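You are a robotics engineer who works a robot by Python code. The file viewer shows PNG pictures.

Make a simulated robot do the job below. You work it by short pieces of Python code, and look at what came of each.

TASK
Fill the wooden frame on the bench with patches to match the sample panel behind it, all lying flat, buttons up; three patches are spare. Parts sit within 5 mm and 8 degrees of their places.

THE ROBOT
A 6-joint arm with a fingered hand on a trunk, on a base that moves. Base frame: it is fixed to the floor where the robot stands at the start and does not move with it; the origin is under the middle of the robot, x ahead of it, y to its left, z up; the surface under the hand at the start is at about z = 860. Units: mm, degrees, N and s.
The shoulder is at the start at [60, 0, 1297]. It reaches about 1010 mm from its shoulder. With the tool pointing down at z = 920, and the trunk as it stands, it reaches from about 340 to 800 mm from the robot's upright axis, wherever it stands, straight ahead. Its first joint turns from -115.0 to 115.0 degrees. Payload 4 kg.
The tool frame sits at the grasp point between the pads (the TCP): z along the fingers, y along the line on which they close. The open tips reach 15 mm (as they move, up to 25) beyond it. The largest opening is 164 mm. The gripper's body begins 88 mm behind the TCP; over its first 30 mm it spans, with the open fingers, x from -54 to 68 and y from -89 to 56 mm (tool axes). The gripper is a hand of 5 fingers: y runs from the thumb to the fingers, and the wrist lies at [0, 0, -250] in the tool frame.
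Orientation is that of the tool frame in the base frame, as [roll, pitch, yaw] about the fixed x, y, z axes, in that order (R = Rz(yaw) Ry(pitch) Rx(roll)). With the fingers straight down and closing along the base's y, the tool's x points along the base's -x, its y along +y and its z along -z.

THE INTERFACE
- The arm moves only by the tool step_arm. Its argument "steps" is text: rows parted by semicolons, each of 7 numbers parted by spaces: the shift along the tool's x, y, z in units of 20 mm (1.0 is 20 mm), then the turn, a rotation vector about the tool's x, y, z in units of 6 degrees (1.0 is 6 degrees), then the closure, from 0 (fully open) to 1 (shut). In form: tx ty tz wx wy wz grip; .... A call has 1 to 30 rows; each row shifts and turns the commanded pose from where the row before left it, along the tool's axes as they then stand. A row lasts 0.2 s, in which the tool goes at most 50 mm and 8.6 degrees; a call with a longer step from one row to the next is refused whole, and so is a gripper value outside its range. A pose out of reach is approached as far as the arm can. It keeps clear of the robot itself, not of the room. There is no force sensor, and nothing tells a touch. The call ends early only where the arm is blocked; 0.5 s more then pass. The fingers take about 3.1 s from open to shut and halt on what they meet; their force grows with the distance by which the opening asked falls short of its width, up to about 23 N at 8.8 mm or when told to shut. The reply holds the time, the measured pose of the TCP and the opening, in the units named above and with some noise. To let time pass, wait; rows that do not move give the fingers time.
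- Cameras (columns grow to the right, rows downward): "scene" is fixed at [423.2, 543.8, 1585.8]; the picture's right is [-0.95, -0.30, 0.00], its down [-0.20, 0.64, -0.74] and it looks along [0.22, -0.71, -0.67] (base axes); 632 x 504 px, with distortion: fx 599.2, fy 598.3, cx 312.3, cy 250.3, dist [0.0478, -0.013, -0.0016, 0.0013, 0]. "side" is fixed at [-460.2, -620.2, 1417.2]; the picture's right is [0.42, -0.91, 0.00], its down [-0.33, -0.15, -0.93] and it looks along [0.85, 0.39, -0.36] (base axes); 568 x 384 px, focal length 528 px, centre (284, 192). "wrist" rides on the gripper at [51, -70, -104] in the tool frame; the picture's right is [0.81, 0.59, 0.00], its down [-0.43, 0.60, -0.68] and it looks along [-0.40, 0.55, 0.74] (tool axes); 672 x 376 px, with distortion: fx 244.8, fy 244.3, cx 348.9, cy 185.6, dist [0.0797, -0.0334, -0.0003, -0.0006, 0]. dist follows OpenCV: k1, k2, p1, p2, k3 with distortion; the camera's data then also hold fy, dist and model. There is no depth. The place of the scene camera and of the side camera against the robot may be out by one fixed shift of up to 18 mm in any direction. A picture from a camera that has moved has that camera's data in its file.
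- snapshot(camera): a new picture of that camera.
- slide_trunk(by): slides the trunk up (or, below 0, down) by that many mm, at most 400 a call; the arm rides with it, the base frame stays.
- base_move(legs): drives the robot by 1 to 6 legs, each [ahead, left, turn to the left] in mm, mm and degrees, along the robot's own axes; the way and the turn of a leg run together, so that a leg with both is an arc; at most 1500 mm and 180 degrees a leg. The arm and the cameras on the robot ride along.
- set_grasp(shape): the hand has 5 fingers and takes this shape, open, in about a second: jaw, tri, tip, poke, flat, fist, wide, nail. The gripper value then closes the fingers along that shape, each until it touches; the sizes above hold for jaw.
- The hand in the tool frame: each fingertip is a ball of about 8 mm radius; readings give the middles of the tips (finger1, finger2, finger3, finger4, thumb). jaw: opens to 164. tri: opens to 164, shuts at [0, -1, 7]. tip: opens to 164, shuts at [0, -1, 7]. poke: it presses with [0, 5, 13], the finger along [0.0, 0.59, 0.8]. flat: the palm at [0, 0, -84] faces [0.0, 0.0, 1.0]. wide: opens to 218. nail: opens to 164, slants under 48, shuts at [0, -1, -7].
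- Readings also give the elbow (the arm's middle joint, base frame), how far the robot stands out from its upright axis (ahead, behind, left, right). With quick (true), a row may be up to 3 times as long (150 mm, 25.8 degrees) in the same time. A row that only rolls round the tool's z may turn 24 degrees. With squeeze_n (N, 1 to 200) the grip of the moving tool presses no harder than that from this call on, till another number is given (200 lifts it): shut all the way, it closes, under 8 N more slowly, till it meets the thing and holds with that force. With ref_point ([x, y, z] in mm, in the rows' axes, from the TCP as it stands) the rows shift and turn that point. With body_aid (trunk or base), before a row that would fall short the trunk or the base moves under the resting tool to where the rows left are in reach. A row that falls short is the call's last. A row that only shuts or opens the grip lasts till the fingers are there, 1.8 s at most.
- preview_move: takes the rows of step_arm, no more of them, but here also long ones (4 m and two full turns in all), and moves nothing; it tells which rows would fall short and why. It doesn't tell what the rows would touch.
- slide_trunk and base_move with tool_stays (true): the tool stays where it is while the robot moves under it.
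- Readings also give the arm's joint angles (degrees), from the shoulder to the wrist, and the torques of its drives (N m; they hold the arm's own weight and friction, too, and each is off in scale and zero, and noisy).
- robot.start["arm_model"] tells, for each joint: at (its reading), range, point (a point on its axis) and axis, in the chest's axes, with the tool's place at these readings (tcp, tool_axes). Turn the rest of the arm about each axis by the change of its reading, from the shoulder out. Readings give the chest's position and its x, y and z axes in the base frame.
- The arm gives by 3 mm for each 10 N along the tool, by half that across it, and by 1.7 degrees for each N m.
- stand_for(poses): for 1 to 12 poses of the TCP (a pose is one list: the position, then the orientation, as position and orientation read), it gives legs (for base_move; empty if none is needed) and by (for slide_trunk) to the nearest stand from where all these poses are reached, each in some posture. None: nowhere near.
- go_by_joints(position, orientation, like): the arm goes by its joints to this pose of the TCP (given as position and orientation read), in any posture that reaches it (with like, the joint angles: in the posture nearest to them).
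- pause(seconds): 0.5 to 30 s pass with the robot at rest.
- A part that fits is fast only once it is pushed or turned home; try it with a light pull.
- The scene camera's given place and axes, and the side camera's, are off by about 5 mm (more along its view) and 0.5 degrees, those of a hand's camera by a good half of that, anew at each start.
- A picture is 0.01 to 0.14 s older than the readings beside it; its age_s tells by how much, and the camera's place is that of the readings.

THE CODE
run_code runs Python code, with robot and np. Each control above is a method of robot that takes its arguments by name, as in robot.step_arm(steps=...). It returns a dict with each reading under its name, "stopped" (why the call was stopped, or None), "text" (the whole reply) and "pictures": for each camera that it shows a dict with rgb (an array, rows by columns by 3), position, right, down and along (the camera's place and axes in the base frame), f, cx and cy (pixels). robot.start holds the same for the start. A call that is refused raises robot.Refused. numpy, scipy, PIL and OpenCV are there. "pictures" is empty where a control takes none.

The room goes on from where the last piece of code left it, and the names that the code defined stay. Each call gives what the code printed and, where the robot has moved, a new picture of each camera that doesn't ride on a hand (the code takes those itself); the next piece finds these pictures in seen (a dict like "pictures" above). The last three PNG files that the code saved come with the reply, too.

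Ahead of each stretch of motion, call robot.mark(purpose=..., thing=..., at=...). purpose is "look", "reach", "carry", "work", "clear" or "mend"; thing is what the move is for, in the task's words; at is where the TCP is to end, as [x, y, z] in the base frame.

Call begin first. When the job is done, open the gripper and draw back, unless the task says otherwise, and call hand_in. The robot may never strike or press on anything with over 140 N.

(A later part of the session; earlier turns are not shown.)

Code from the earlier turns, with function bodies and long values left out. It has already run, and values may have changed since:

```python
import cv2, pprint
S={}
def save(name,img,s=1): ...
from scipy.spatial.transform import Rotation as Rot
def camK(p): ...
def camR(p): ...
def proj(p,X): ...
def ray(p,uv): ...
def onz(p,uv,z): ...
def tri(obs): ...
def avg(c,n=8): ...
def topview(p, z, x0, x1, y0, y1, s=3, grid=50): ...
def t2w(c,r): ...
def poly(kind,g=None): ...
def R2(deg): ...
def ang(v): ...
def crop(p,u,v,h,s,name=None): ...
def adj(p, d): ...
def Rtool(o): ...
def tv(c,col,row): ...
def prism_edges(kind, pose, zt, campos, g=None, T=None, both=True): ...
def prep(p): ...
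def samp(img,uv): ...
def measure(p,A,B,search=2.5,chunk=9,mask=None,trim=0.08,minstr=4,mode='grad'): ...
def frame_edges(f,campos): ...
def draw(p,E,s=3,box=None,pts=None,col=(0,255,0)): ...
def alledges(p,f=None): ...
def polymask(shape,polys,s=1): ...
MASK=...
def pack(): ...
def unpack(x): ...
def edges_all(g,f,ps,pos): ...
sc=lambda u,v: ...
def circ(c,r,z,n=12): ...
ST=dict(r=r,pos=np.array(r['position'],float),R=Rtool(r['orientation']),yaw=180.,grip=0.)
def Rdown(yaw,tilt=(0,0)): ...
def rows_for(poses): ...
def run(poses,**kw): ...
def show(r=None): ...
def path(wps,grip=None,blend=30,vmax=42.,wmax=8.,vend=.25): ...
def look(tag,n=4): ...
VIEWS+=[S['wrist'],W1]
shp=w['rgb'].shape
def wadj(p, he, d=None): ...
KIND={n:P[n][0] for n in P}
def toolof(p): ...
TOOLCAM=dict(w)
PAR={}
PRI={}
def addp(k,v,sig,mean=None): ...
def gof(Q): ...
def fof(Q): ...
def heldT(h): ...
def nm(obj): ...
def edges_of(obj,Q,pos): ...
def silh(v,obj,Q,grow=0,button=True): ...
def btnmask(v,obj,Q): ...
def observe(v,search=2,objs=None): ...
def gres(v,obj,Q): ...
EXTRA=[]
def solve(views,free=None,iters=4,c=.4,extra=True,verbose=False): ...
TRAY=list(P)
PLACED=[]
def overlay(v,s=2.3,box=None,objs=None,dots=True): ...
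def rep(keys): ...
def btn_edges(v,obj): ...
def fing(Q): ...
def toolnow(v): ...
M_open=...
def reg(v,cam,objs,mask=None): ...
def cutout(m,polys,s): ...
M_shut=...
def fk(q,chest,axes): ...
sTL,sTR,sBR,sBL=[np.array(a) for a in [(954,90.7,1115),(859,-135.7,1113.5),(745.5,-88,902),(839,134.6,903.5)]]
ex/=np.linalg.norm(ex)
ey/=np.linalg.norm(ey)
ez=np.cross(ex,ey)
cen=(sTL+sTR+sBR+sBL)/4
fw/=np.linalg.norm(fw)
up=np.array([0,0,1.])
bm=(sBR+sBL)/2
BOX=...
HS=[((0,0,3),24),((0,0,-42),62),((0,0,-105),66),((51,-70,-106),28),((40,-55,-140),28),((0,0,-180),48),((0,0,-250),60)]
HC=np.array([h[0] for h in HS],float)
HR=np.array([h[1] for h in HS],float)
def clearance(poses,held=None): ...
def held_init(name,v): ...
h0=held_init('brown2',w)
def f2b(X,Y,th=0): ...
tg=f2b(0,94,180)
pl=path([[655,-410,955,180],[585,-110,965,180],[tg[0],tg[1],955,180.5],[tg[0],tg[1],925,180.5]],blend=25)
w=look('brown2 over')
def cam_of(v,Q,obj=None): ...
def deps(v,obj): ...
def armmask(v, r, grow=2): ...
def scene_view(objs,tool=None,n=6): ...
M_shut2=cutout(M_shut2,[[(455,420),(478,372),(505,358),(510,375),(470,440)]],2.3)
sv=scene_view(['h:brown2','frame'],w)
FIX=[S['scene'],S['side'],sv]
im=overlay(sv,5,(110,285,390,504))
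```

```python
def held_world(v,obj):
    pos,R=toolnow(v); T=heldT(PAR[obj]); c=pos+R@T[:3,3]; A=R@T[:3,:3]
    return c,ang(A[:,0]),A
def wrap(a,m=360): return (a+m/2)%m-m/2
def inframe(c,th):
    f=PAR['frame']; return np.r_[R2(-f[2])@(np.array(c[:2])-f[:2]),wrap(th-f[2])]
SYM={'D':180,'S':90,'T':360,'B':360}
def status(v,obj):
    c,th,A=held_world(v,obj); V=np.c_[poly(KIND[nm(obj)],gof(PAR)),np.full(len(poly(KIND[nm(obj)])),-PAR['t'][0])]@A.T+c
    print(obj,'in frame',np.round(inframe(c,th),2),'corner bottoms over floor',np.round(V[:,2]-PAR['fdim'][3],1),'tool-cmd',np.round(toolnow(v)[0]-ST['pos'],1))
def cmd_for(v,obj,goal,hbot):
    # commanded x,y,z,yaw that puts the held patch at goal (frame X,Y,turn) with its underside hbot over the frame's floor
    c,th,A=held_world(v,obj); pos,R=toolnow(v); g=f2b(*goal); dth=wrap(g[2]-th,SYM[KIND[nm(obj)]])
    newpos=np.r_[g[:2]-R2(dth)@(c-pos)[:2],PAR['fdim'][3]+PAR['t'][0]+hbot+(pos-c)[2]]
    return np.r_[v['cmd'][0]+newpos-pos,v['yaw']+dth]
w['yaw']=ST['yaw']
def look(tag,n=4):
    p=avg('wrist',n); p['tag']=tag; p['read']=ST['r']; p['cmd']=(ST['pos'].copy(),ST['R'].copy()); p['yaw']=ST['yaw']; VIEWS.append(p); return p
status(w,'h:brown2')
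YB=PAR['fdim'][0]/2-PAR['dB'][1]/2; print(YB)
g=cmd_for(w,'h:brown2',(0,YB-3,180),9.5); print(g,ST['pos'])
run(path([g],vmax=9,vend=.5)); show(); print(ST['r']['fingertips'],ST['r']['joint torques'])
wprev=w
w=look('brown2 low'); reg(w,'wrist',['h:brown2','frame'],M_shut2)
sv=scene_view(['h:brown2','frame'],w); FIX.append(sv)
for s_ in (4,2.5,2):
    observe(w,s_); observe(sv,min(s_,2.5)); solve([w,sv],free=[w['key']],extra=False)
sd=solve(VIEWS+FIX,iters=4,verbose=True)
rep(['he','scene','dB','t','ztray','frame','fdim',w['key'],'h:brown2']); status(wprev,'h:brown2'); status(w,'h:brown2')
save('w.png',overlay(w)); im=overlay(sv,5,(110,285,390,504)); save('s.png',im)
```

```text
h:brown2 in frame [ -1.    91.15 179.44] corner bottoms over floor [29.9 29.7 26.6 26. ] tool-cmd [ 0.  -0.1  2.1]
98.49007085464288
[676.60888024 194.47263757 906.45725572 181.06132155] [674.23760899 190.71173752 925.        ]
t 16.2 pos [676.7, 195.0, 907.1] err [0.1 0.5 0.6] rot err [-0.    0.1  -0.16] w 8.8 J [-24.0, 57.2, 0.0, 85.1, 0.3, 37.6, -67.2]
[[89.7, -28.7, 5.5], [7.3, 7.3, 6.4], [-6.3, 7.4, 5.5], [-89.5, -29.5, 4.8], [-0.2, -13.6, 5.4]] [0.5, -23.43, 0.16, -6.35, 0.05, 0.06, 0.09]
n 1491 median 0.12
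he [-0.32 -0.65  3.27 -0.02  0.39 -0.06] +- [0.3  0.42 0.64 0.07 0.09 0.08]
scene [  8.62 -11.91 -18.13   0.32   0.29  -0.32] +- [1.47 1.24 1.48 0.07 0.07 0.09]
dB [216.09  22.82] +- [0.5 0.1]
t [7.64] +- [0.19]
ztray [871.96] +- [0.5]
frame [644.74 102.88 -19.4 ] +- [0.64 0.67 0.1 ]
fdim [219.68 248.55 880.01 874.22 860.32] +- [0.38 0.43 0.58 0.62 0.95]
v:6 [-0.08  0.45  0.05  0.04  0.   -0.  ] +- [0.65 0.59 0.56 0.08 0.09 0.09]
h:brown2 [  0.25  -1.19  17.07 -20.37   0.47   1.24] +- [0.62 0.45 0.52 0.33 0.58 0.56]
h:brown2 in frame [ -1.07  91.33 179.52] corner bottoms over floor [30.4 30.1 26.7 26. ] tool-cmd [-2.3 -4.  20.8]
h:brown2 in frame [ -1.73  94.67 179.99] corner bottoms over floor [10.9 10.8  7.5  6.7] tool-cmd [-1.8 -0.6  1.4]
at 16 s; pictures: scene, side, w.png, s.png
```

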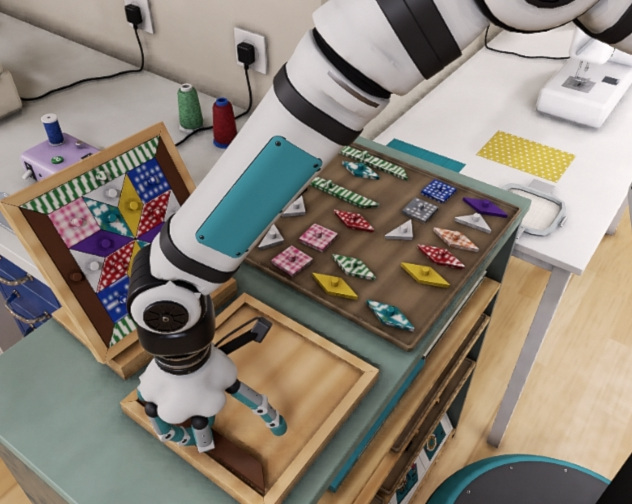

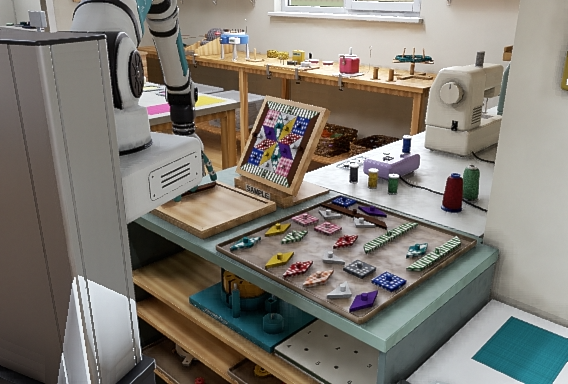

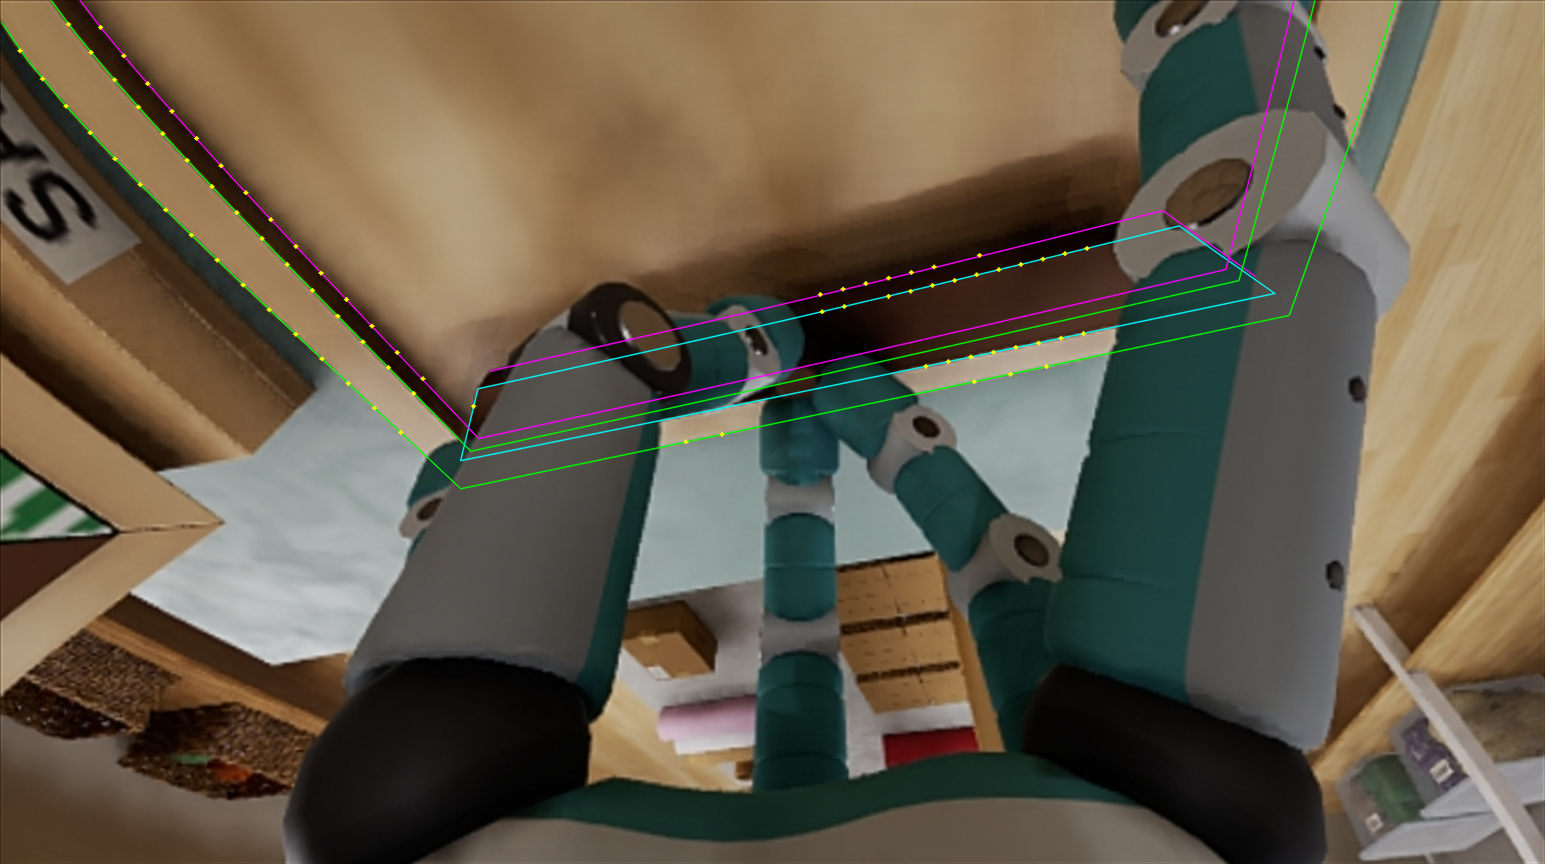

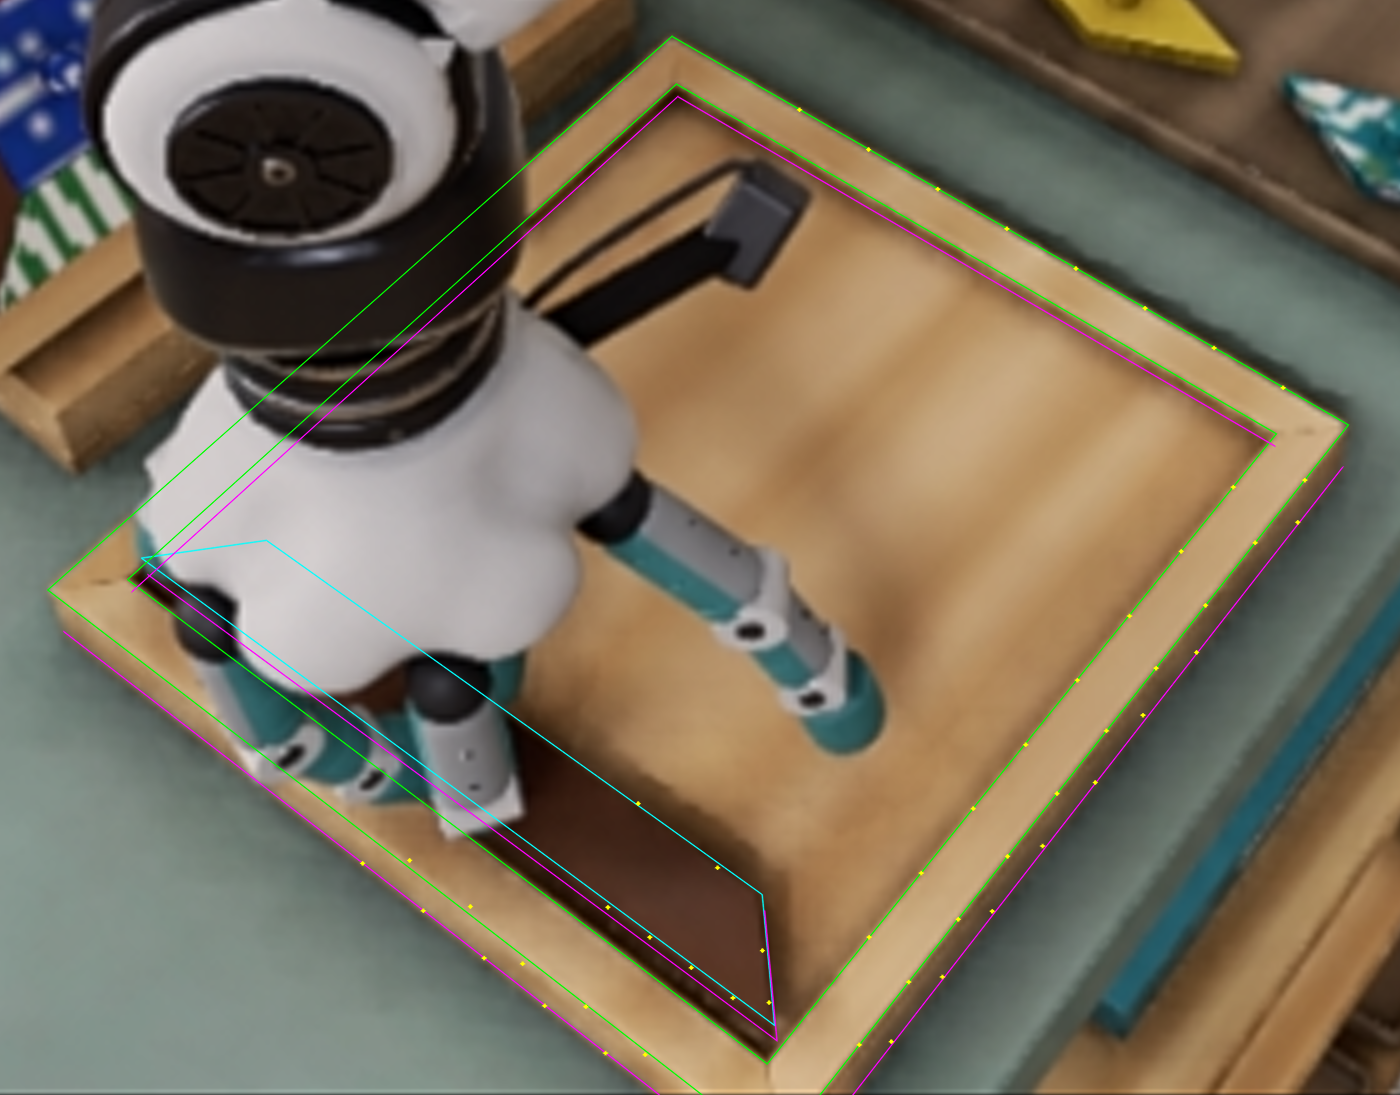

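```python
def status(v,obj):
    c,th,A=held_world(v,obj); V=np.c_[poly(KIND[nm(obj)],gof(PAR)),np.full(len(poly(KIND[nm(obj)])),-PAR['t'][0])]@A.T+c
    print(obj,'in frame',np.round(inframe(c,th),2),'corner bottoms over floor',np.round(V[:,2]-PAR['fdim'][3],1),'tool-cmd',np.round(toolnow(v)[0]-v['cmd'][0],1),'campose-cmd',np.round(toolof(v)[0]-v['cmd'][0],1),'read-cmd',np.round(v['read']['position']-v['cmd'][0],1))
g=cmd_for(w,'h:brown2',(0,YB-2.5,180),8.); print(g-np.r_[ST['pos'],ST['yaw']])
run([[*g,1.],[*g,1.]]); show()
wprev=w
w=look('brown2 low2'); reg(w,'wrist',['h:brown2','frame'],M_shut2)
sv=scene_view(['h:brown2','frame'],w); FIX.append(sv)
for s_ in (4,2.5,2):
    observe(w,s_); observe(sv,min(s_,2.5)); solve([w,sv],free=[w['key']],extra=False)
status(wprev,'h:brown2'); status(w,'h:brown2'); print(PAR[w['key']])
```

```text
[ 2.07220219  0.67142525 -0.95285645  0.00684673]
t 17.0 pos [678.8, 194.9, 906.7] err [ 0.1 -0.2  1.2] rot err [-0.    0.1  -0.17] w 8.8 J [-23.9, 57.5, 0.0, 84.5, 0.3, 37.9, -67.3]
h:brown2 in frame [ -1.73  94.67 179.99] corner bottoms over floor [10.9 10.8  7.5  6.7] tool-cmd [-1.8 -0.6  1.4] campose-cmd [-1.7 -1.1  1.3] read-cmd [0.1 0.5 0.6]
h:brown2 in frame [  1.11  95.81 179.96] corner bottoms over floor [9.7 9.5 6.3 5.6] tool-cmd [-0.8 -1.1  1.2] campose-cmd [-0.5 -0.9  1.4] read-cmd [ 0.1 -0.2  1.2]
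[-0.27313731 -0.14813976 -0.11755466 -0.03939034  0.01577003  0.03214525]
at 17 s; pictures: scene, side
```

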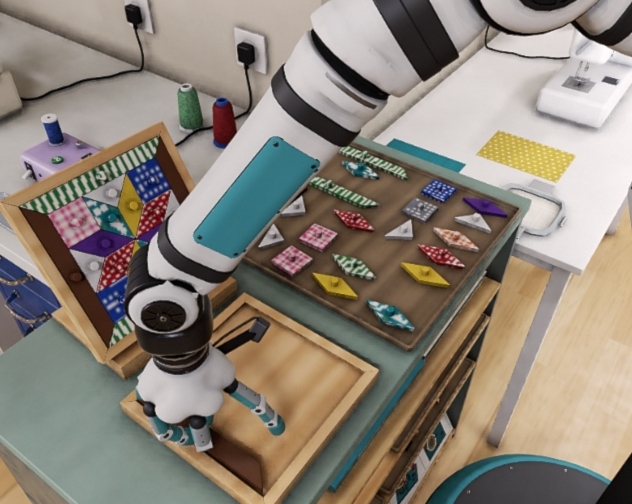

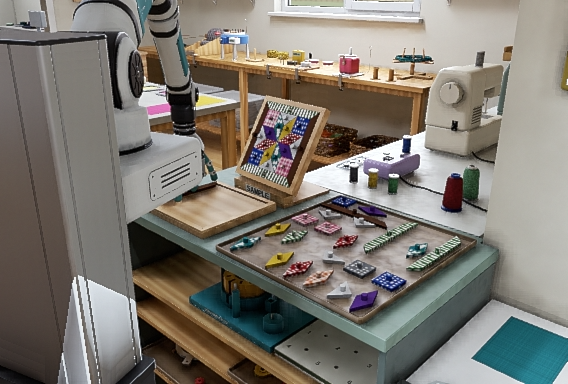

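```python
o='h:brown2'
pl=[[*cmd_for(w,o,(0.1,YB+dy,180),hb),1.] for dy,hb in [(-2.5,6.5),(-2.5,3.5),(-1.2,1.8),(.3,.8),(.4,0),(.4,0)]]
run(pl); show(); print(ST['r']['joint torques'],ST['r']['fingertips'])
w=look('brown2 in'); addp('h:brown2#2',PAR[o],[.5,.5,.5,1,1.5,1.5]); o='h:brown2#2'; reg(w,'wrist',[o,'frame'],M_shut2)
sv=scene_view([o,'frame'],w); FIX.append(sv)
for s_ in (4,2.5,2):
    observe(w,s_); observe(sv,min(s_,2.5)); solve([w,sv],free=[w['key'],o],extra=False)
status(w,o); print(PAR[w['key']],PAR[o])
save('w.png',overlay(w)); im=overlay(sv,5,(110,285,390,504)); save('s.png',im)
```

```text
t 18.7 pos [677.1, 198.4, 899.7] err [-1.7  0.   2. ] rot err [-0.   0.1 -0.3] w 9.1 J [-24.2, 58.5, 0.0, 83.8, 0.2, 37.6, -66.9]
[-0.75, -23.2, 0.46, -6.85, 0.28, -0.34, 0.15] [[89.7, -28.7, 5.5], [7.3, 7.3, 6.4], [-6.1, 5.9, 5.7], [-89.5, -29.5, 4.8], [-0.2, -13.6, 5.4]]
h:brown2#2 in frame [ -0.37  97.26 179.93] corner bottoms over floor [1.7 2.  1.3 0.8] tool-cmd [-1.8 -1.9  2.6] campose-cmd [-1.9 -1.1  2.4] read-cmd [-1.7  0.   2. ]
[ 0.10661081 -0.66405555  0.27302053 -0.03267318 -0.01405025  0.01618303] [  0.27566668  -1.80323031  17.07996678 -20.35818565   0.8144564    0.45532634]
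at 19 s; pictures: scene, side, w.png, s.png
```

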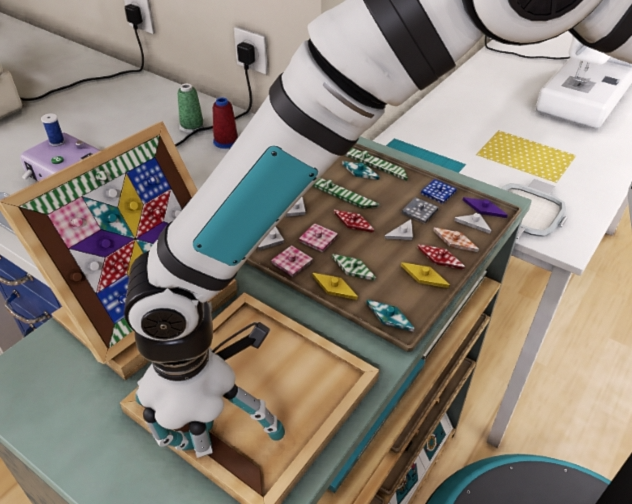

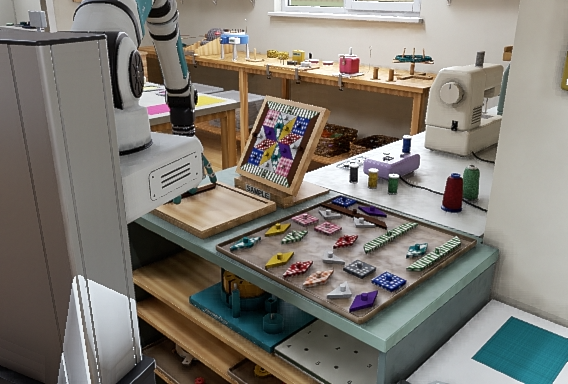

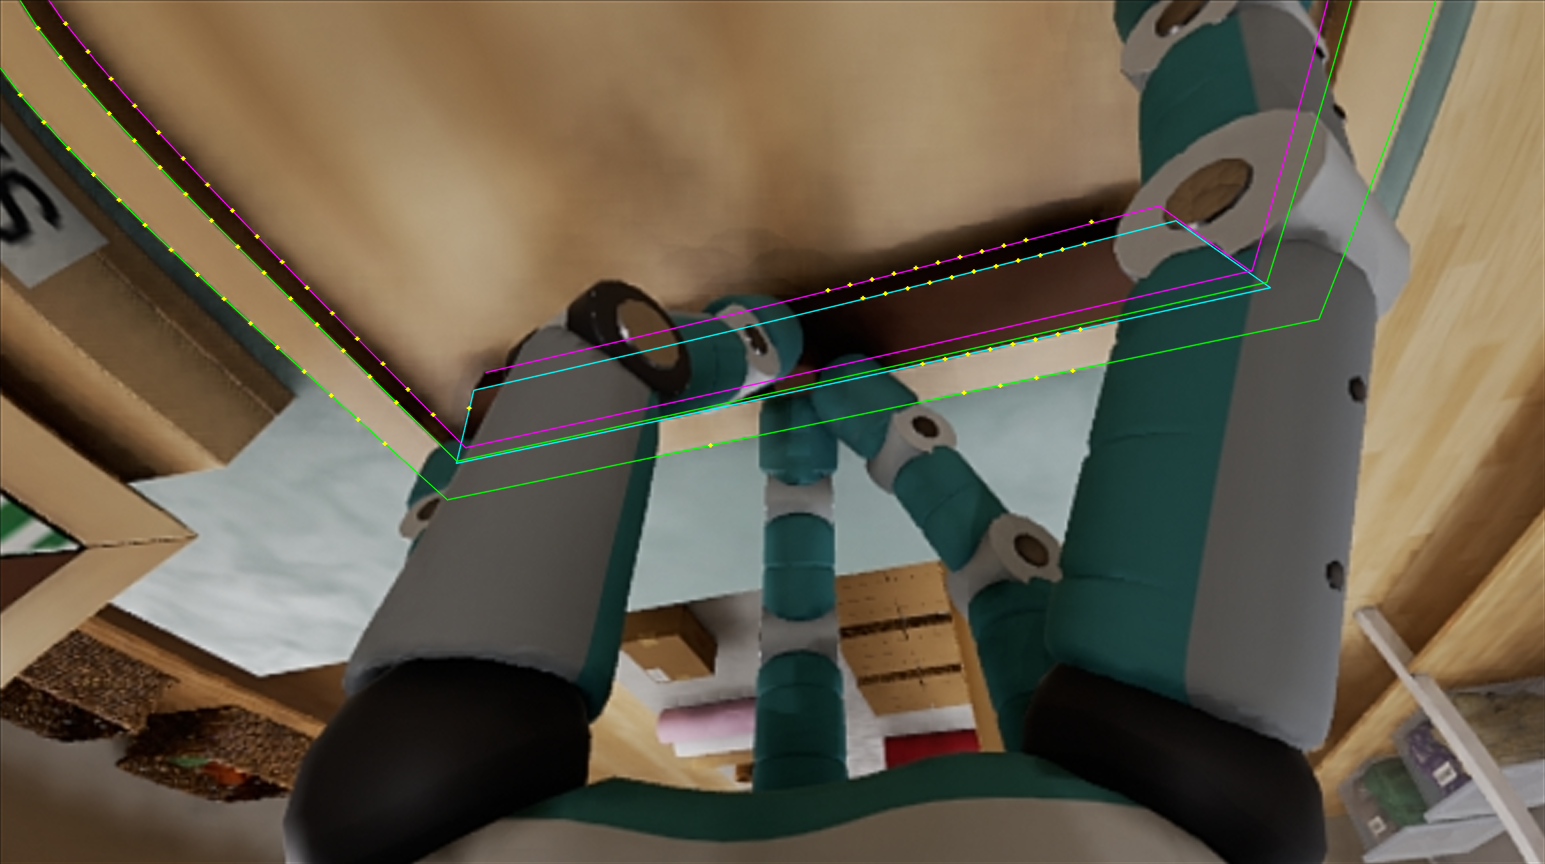

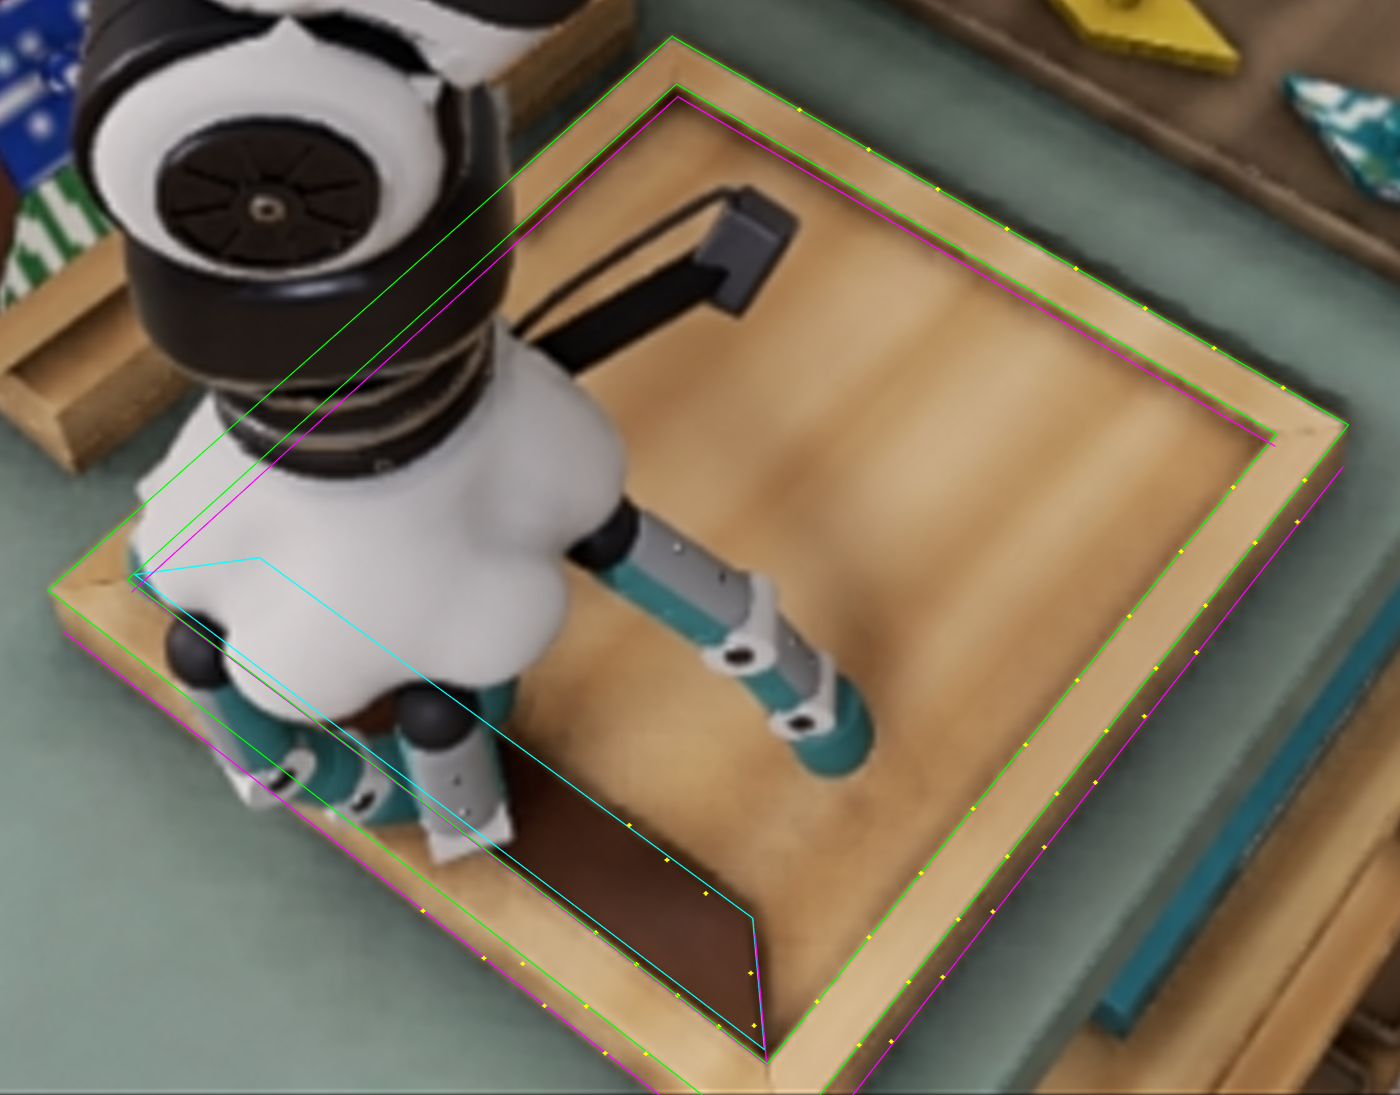

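```python
c,th,A=held_world(w,o)
robot.mark(purpose='clear',thing='brown border patch',at=[*ST['pos'][:2],950])
run([[*ST['pos'],ST['yaw'],.88]]); show(); print(ST['r']['joint torques'],ST['r']['fingertips'])
addp('zplaced',[PAR['fdim'][3]+PAR['t'][0]],3); addp('q:brown2',[c[0],c[1],th],3); PLACED.append('brown2')
EXTRA.append((lambda Q:np.array([(Q['zplaced'][0]-Q['fdim'][3]-Q['t'][0])/.3]),['zplaced','fdim','t']))
M_rel=np.maximum(M_shut2,M_open)
w=look('brown2 free'); reg(w,'wrist',['q:brown2','frame'],M_rel)
for s_ in (3,2):
    observe(w,s_); solve([w],free=[w['key'],'q:brown2'],extra=False)
print(inframe(PAR['q:brown2'],PAR['q:brown2'][2]))
save('w.png',overlay(w))
x,y,th=PAR['p:brown1']; yaw=th-110
pl=path([[*ST['pos'][:2],950,ST['yaw']],[600,-90,965,165],[690,-230,955,yaw],[x,y,950,yaw],[x,y,920,yaw]],grip=.82,blend=25)
print(len(pl),clearance(pl)); print(np.round(pl,0)[:,:4])
```

```text
t 20.2 pos [677.2, 198.9, 899.7] err [-1.6  0.5  2. ] rot err [-0.   0.1 -0.2] w 20.8 J [-24.2, 58.5, 0.0, 83.8, 0.3, 37.6, -67.0]
[0.44, -23.4, -0.43, -6.15, 0.0, -0.02, 0.12] [[105.9, -34.6, -4.8], [9.9, 12.8, 6.1], [-11.5, 15.0, 5.8], [-107.6, -35.4, -6.7], [-0.1, -17.4, 5.9]]
[ -0.37005836  97.61170937 179.87492289]
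17 (31.5, 'box', 1, 'sphere', 18, array([622.,  -9., 961., 170.]))
[[ 679.  198.  908.  181.]
 [ 679.  198.  931.  181.]
 [ 671.  171.  950.  180.]
 [ 660.  131.  954.  177.]
 [ 649.   91.  956.  175.]
 [ 638.   51.  958.  173.]
 [ 628.   11.  960.  171.]
 [ 617.  -29.  962.  168.]
 [ 606.  -69.  964.  166.]
 [ 614. -109.  963.  161.]
 [ 635. -145.  961.  155.]
 [ 658. -180.  959.  149.]
 [ 681. -215.  956.  143.]
 [ 715. -238.  953.  140.]
 [ 747. -249.  947.  140.]
 [ 760. -254.  930.  140.]
 [ 761. -254.  920.  140.]]
at 20 s; pictures: scene, side, w.png
```

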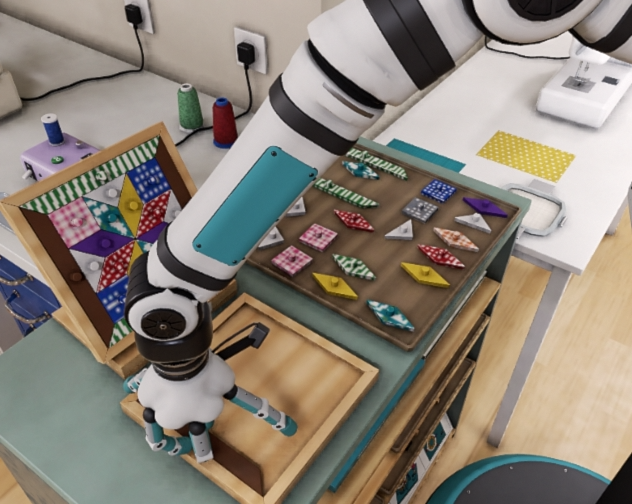

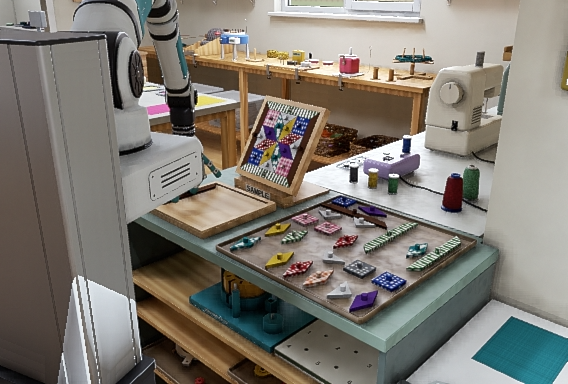

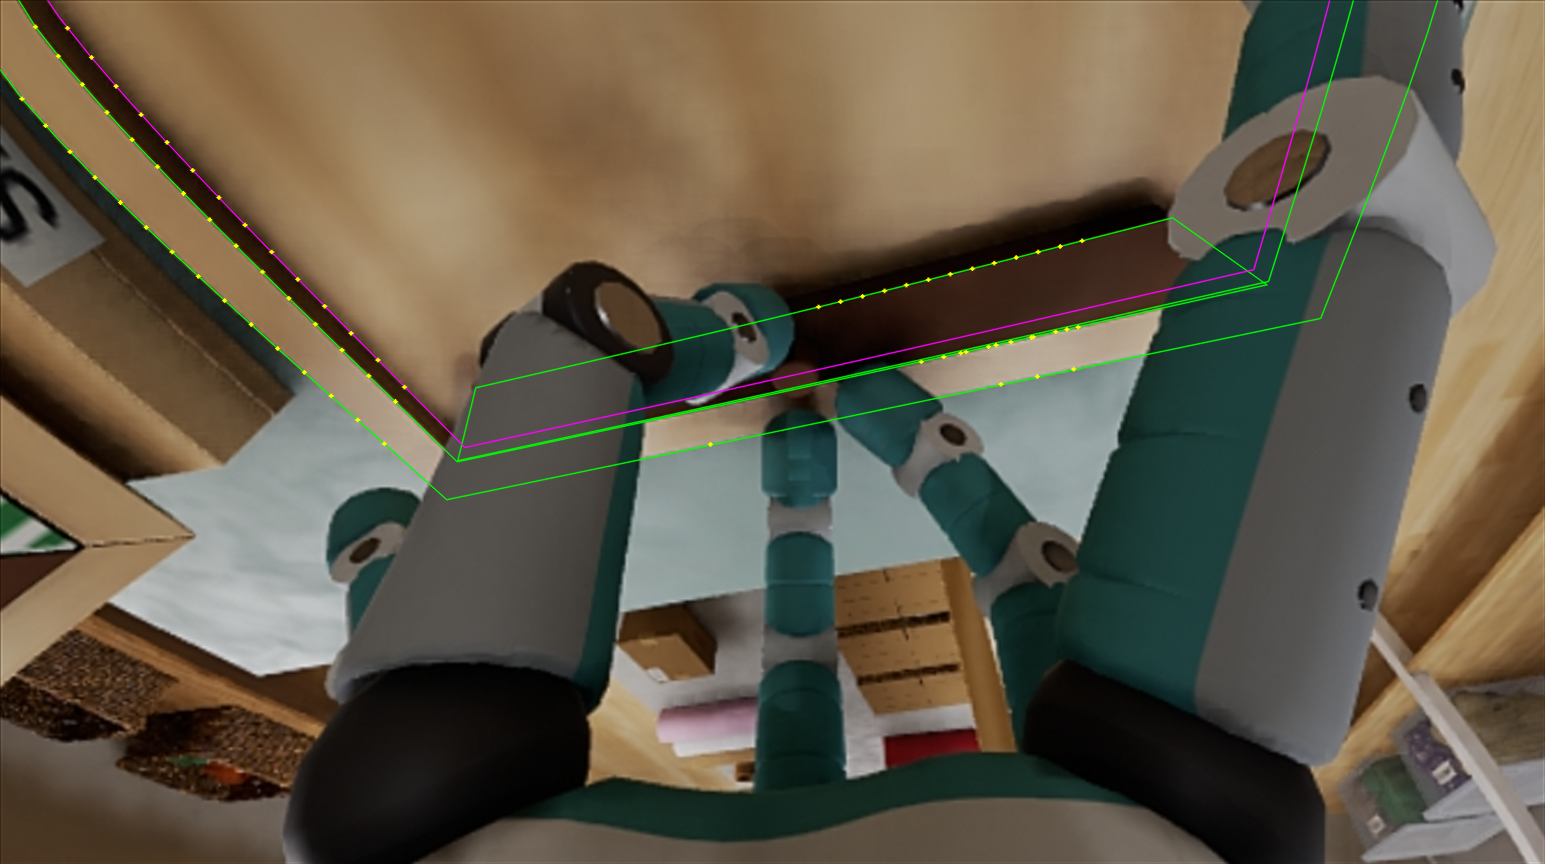

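```python
x,y=758.,-258.
pl=path([[*ST['pos'][:2],950,ST['yaw']],[600,-90,965,165],[690,-230,955,yaw],[x,y,950,yaw],[x,y,918,yaw]],grip=.82,blend=25)
pl[0][4]=.88; pl.append(pl[-1])
robot.mark(purpose='reach',thing='brown border patch',at=[x,y,888])
run(pl); show(); print(ST['r']['fingertips'])
def trayobjs(): return ['p:'+n for n in TRAY]
def frameobjs(): return ['frame']+['q:'+n for n in PLACED]
w=look('brown1 hover'); reg(w,'wrist',trayobjs()+frameobjs(),M_open)
sv=scene_view(trayobjs()+frameobjs()); 
for s_ in (4,2.5):
    observe(w,s_); solve([w],free=[w['key']],extra=False)
observe(sv,2)
save('w.png',overlay(w)); save('s.png',overlay(sv,5,(110,285,390,504),frameobjs()))
```

```text
t 24.6 pos [755.8, -256.8, 918.9] err [-2.2  1.2  0.9] rot err [0.06 0.08 0.01] w 30.8 J [18.3, 63.9, 0.0, 68.9, 0.1, 47.2, -68.7]
[[111.7, -36.4, -10.7], [13.4, 18.1, 5.0], [-13.9, 19.5, 5.7], [-113.0, -36.8, -11.6], [-0.1, -22.3, 6.1]]
at 25 s; pictures: scene, side, w.png, s.png
```

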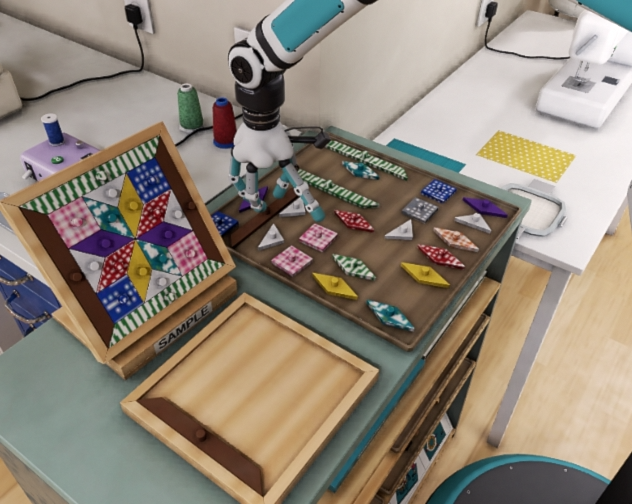

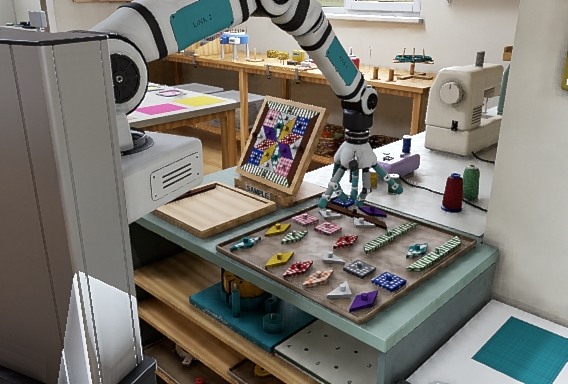

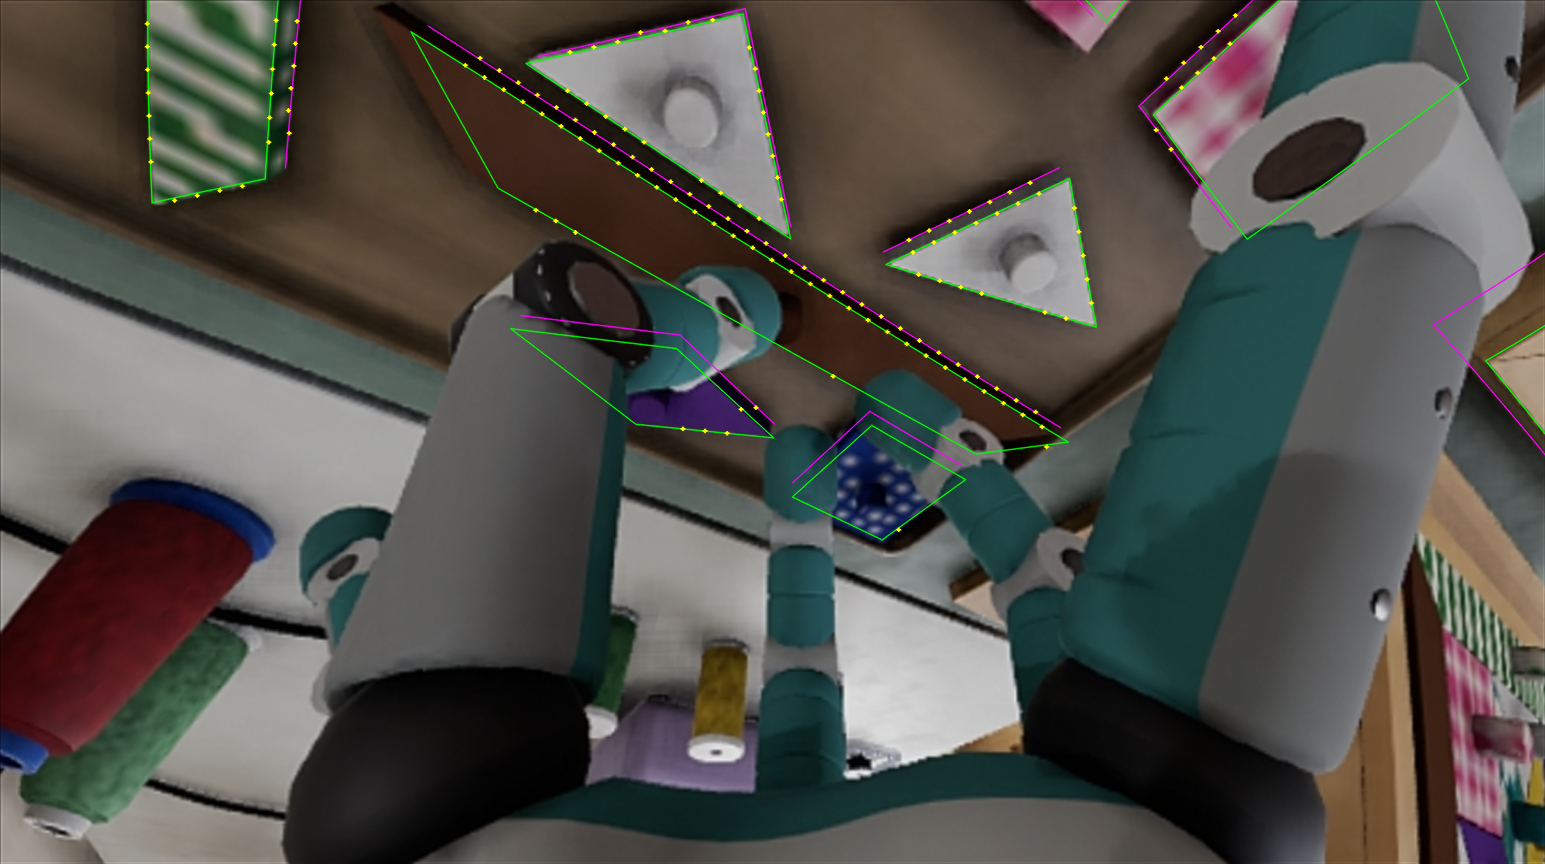

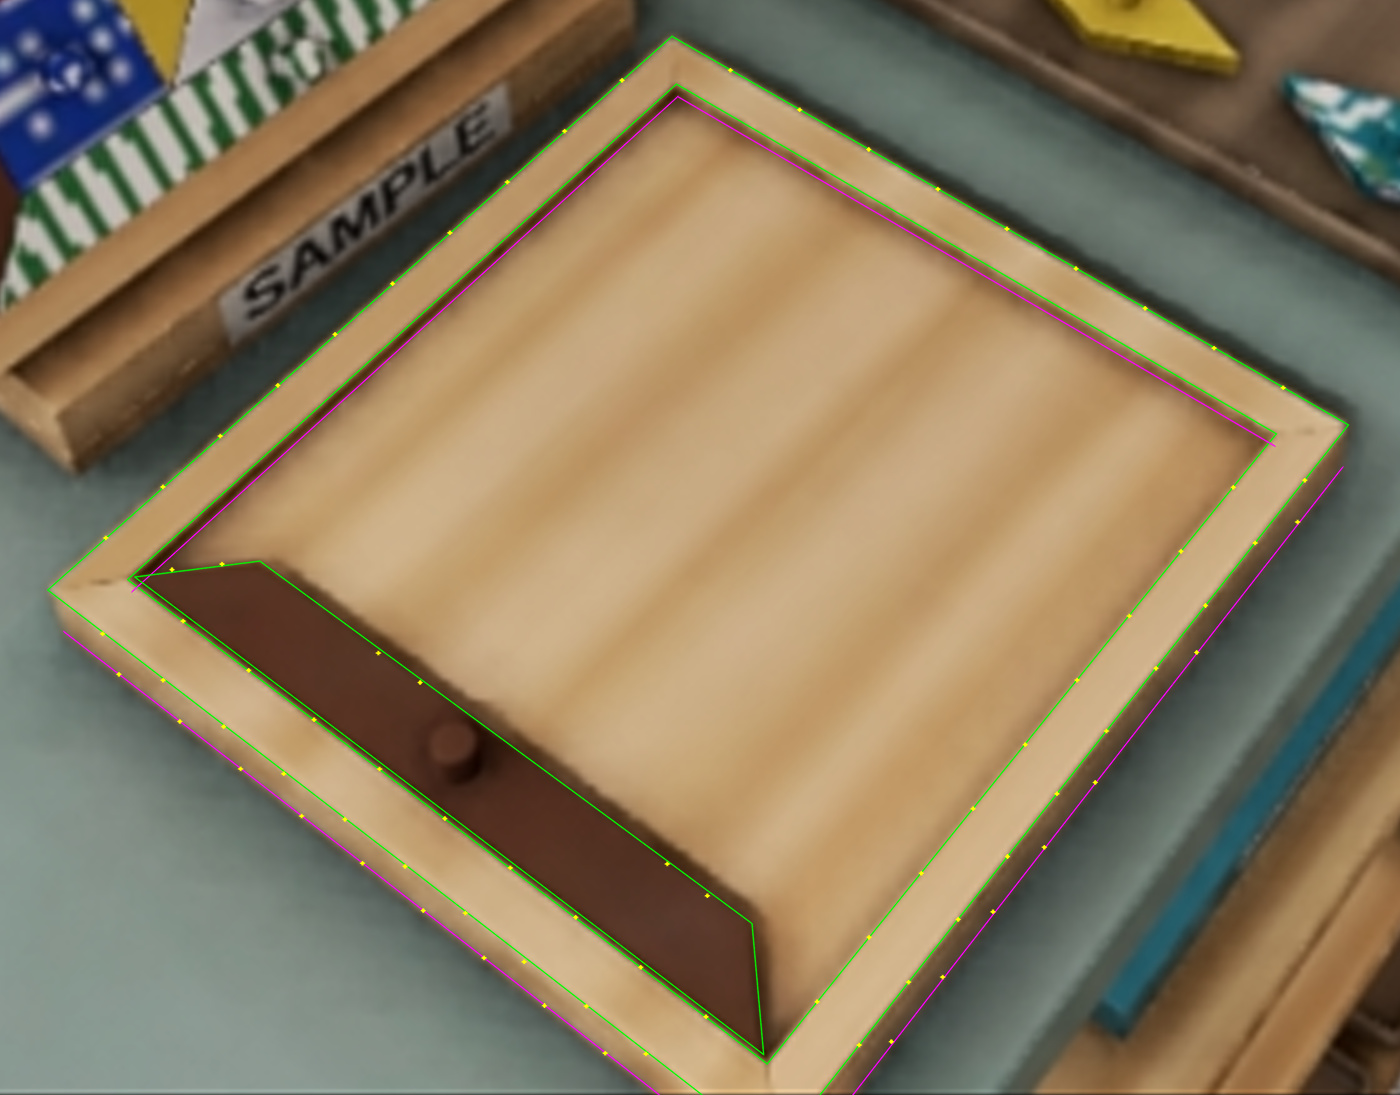

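```python
def prep(p):
    if '_f' not in p:
        a=np.log(cv2.GaussianBlur(p['rgb'].astype(np.float32),(0,0),0.5)+30)
        L=a.mean(-1); p['_f']=np.stack([L*150,(a[...,0]-a[...,1])*220,(a[...,1]-a[...,2])*160],-1).astype(np.float32)
    return p['_f']
def seed(v,obj,vi,px,s=2.3):
    z=PAR['ztray' if obj[0]=='p' else 'zplaced'][0]; X=onz(cam_of(v,PAR),[(np.array(px)+.5)/s-.5],z)[0][:2]
    V=poly(KIND[nm(obj)],gof(PAR))@R2(PAR[obj][2]).T+PAR[obj][:2]
    if vi is None: vi=np.linalg.norm(V-X,axis=1).argmin()
    PAR[obj][:2]+=X-V[vi]; PRI[obj]=(PAR[obj].copy(),PRI[obj][1])
seed(w,'p:brown1',None,(374,9)); FIX.append(sv)
for v in VIEWS+FIX:
    v.pop('_f',None); observe(v,2.)
sd=solve(VIEWS+FIX,iters=4,verbose=True)
for v in VIEWS+FIX: observe(v,1.75)
sd=solve(VIEWS+FIX,iters=3,verbose=True)
rep(['he','scene','dD','dS','dT','dB','t','ztray','zplaced','frame','fdim',w['key'],'h:brown2','h:brown2#2','p:brown1'])
print(inframe(PAR['q:brown2'],PAR['q:brown2'][2]))
for v in VIEWS[2:]: print(v['tag'],np.round(toolnow(v)[0]-v['cmd'][0],1),np.round(toolof(v)[0]-v['cmd'][0],1),np.round(v['read']['position']-v['cmd'][0],1),np.round(np.degrees(Rot.from_matrix(toolnow(v)[1]@v['cmd'][1].T).as_rotvec()),2))
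im=overlay(w); p=cam_of(w,PAR)
for A,B,t in sum([btn_edges(w,'p:'+n) for n in ['brown1','tri1','tri2']],[]): cv2.line(im,*[tuple(np.round(proj(p,q)*2.3+.65).astype(int)) for q in(A,B)],(255,0,0),1,cv2.LINE_AA)
save('w.png',im)
```

```text
n 2284 median 0.11
n 2284 median 0.1
he [-0.38 -0.58  2.97 -0.02  0.42 -0.05] +- [0.27 0.34 0.5  0.05 0.08 0.06]
scene [  9.21 -10.88 -17.76   0.3    0.36  -0.31] +- [1.17 0.88 1.19 0.06 0.05 0.07]
dD [48.99] +- [0.14]
dS [49.34] +- [0.4]
dT [49.27] +- [0.23]
dB [216.55  22.99] +- [0.35 0.07]
t [7.37] +- [0.13]
ztray [872.14] +- [0.42]
zplaced [881.68] +- [0.54]
frame [644.74 103.21 -19.39] +- [0.48 0.44 0.08]
fdim [219.72 249.32 879.89 874.39 859.32] +- [0.3  0.34 0.47 0.49 0.76]
v:10 [-1.05  0.16 -0.13  0.06  0.03 -0.05] +- [0.45 0.46 0.38 0.08 0.09 0.08]
h:brown2 [  0.29  -1.03  17.3  -20.44   1.08   1.32] +- [0.6  0.35 0.45 0.25 0.45 0.43]
h:brown2#2 [  0.33  -1.6   17.35 -20.48   1.11   0.27] +- [0.47 0.34 0.4  0.29 0.63 0.58]
p:brown1 [ 758.34 -260.5   250.15] +- [0.45 0.49 0.12]
[ -0.08051055  97.48823203 179.93571982]
brown2 hover [-1.2 -0.1  1.1] [-1.6  0.2  1.3] [ 0.3 -0.2  1.6] [0.1  0.12 0.02]
brown2 down [-2.7  0.6  2.8] [-2.4  1.2  3.7] [-1.3  0.9  2.6] [0.09 0.13 0.03]
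brown2 grip [-2.5  1.2  4.9] [-1.4  0.6  4.9] [-1.8  0.2  4.5] [0.16 0.08 0.04]
brown2 over [0.2 0.  2.1] [0.5 0.1 2.1] [-0.   0.6  2.3] [ 0.32  0.04 -0.01]
brown2 low [-1.7 -0.2  1.3] [-1.7 -1.1  1.3] [0.1 0.5 0.6] [ 0.17  0.06 -0.09]
brown2 low2 [-1.  -0.9  1.4] [-0.5 -0.9  1.4] [ 0.1 -0.2  1.2] [ 0.21  0.02 -0.12]
brown2 in [-1.5 -1.3  2.4] [-1.9 -1.1  2.4] [-1.7  0.   2. ] [ 0.07  0.07 -0.22]
brown2 free [-1.8 -1.6  2.5] [-1.8 -0.7  2.4] [-1.6  0.5  2. ] [ 0.15  0.08 -0.23]
brown1 hover [-3.6  1.3  0.6] [-2.6  1.1  0.7] [-2.2  1.2  0.9] [ 0.19  0.11 -0.13]
at 25 s; pictures: w.png
```

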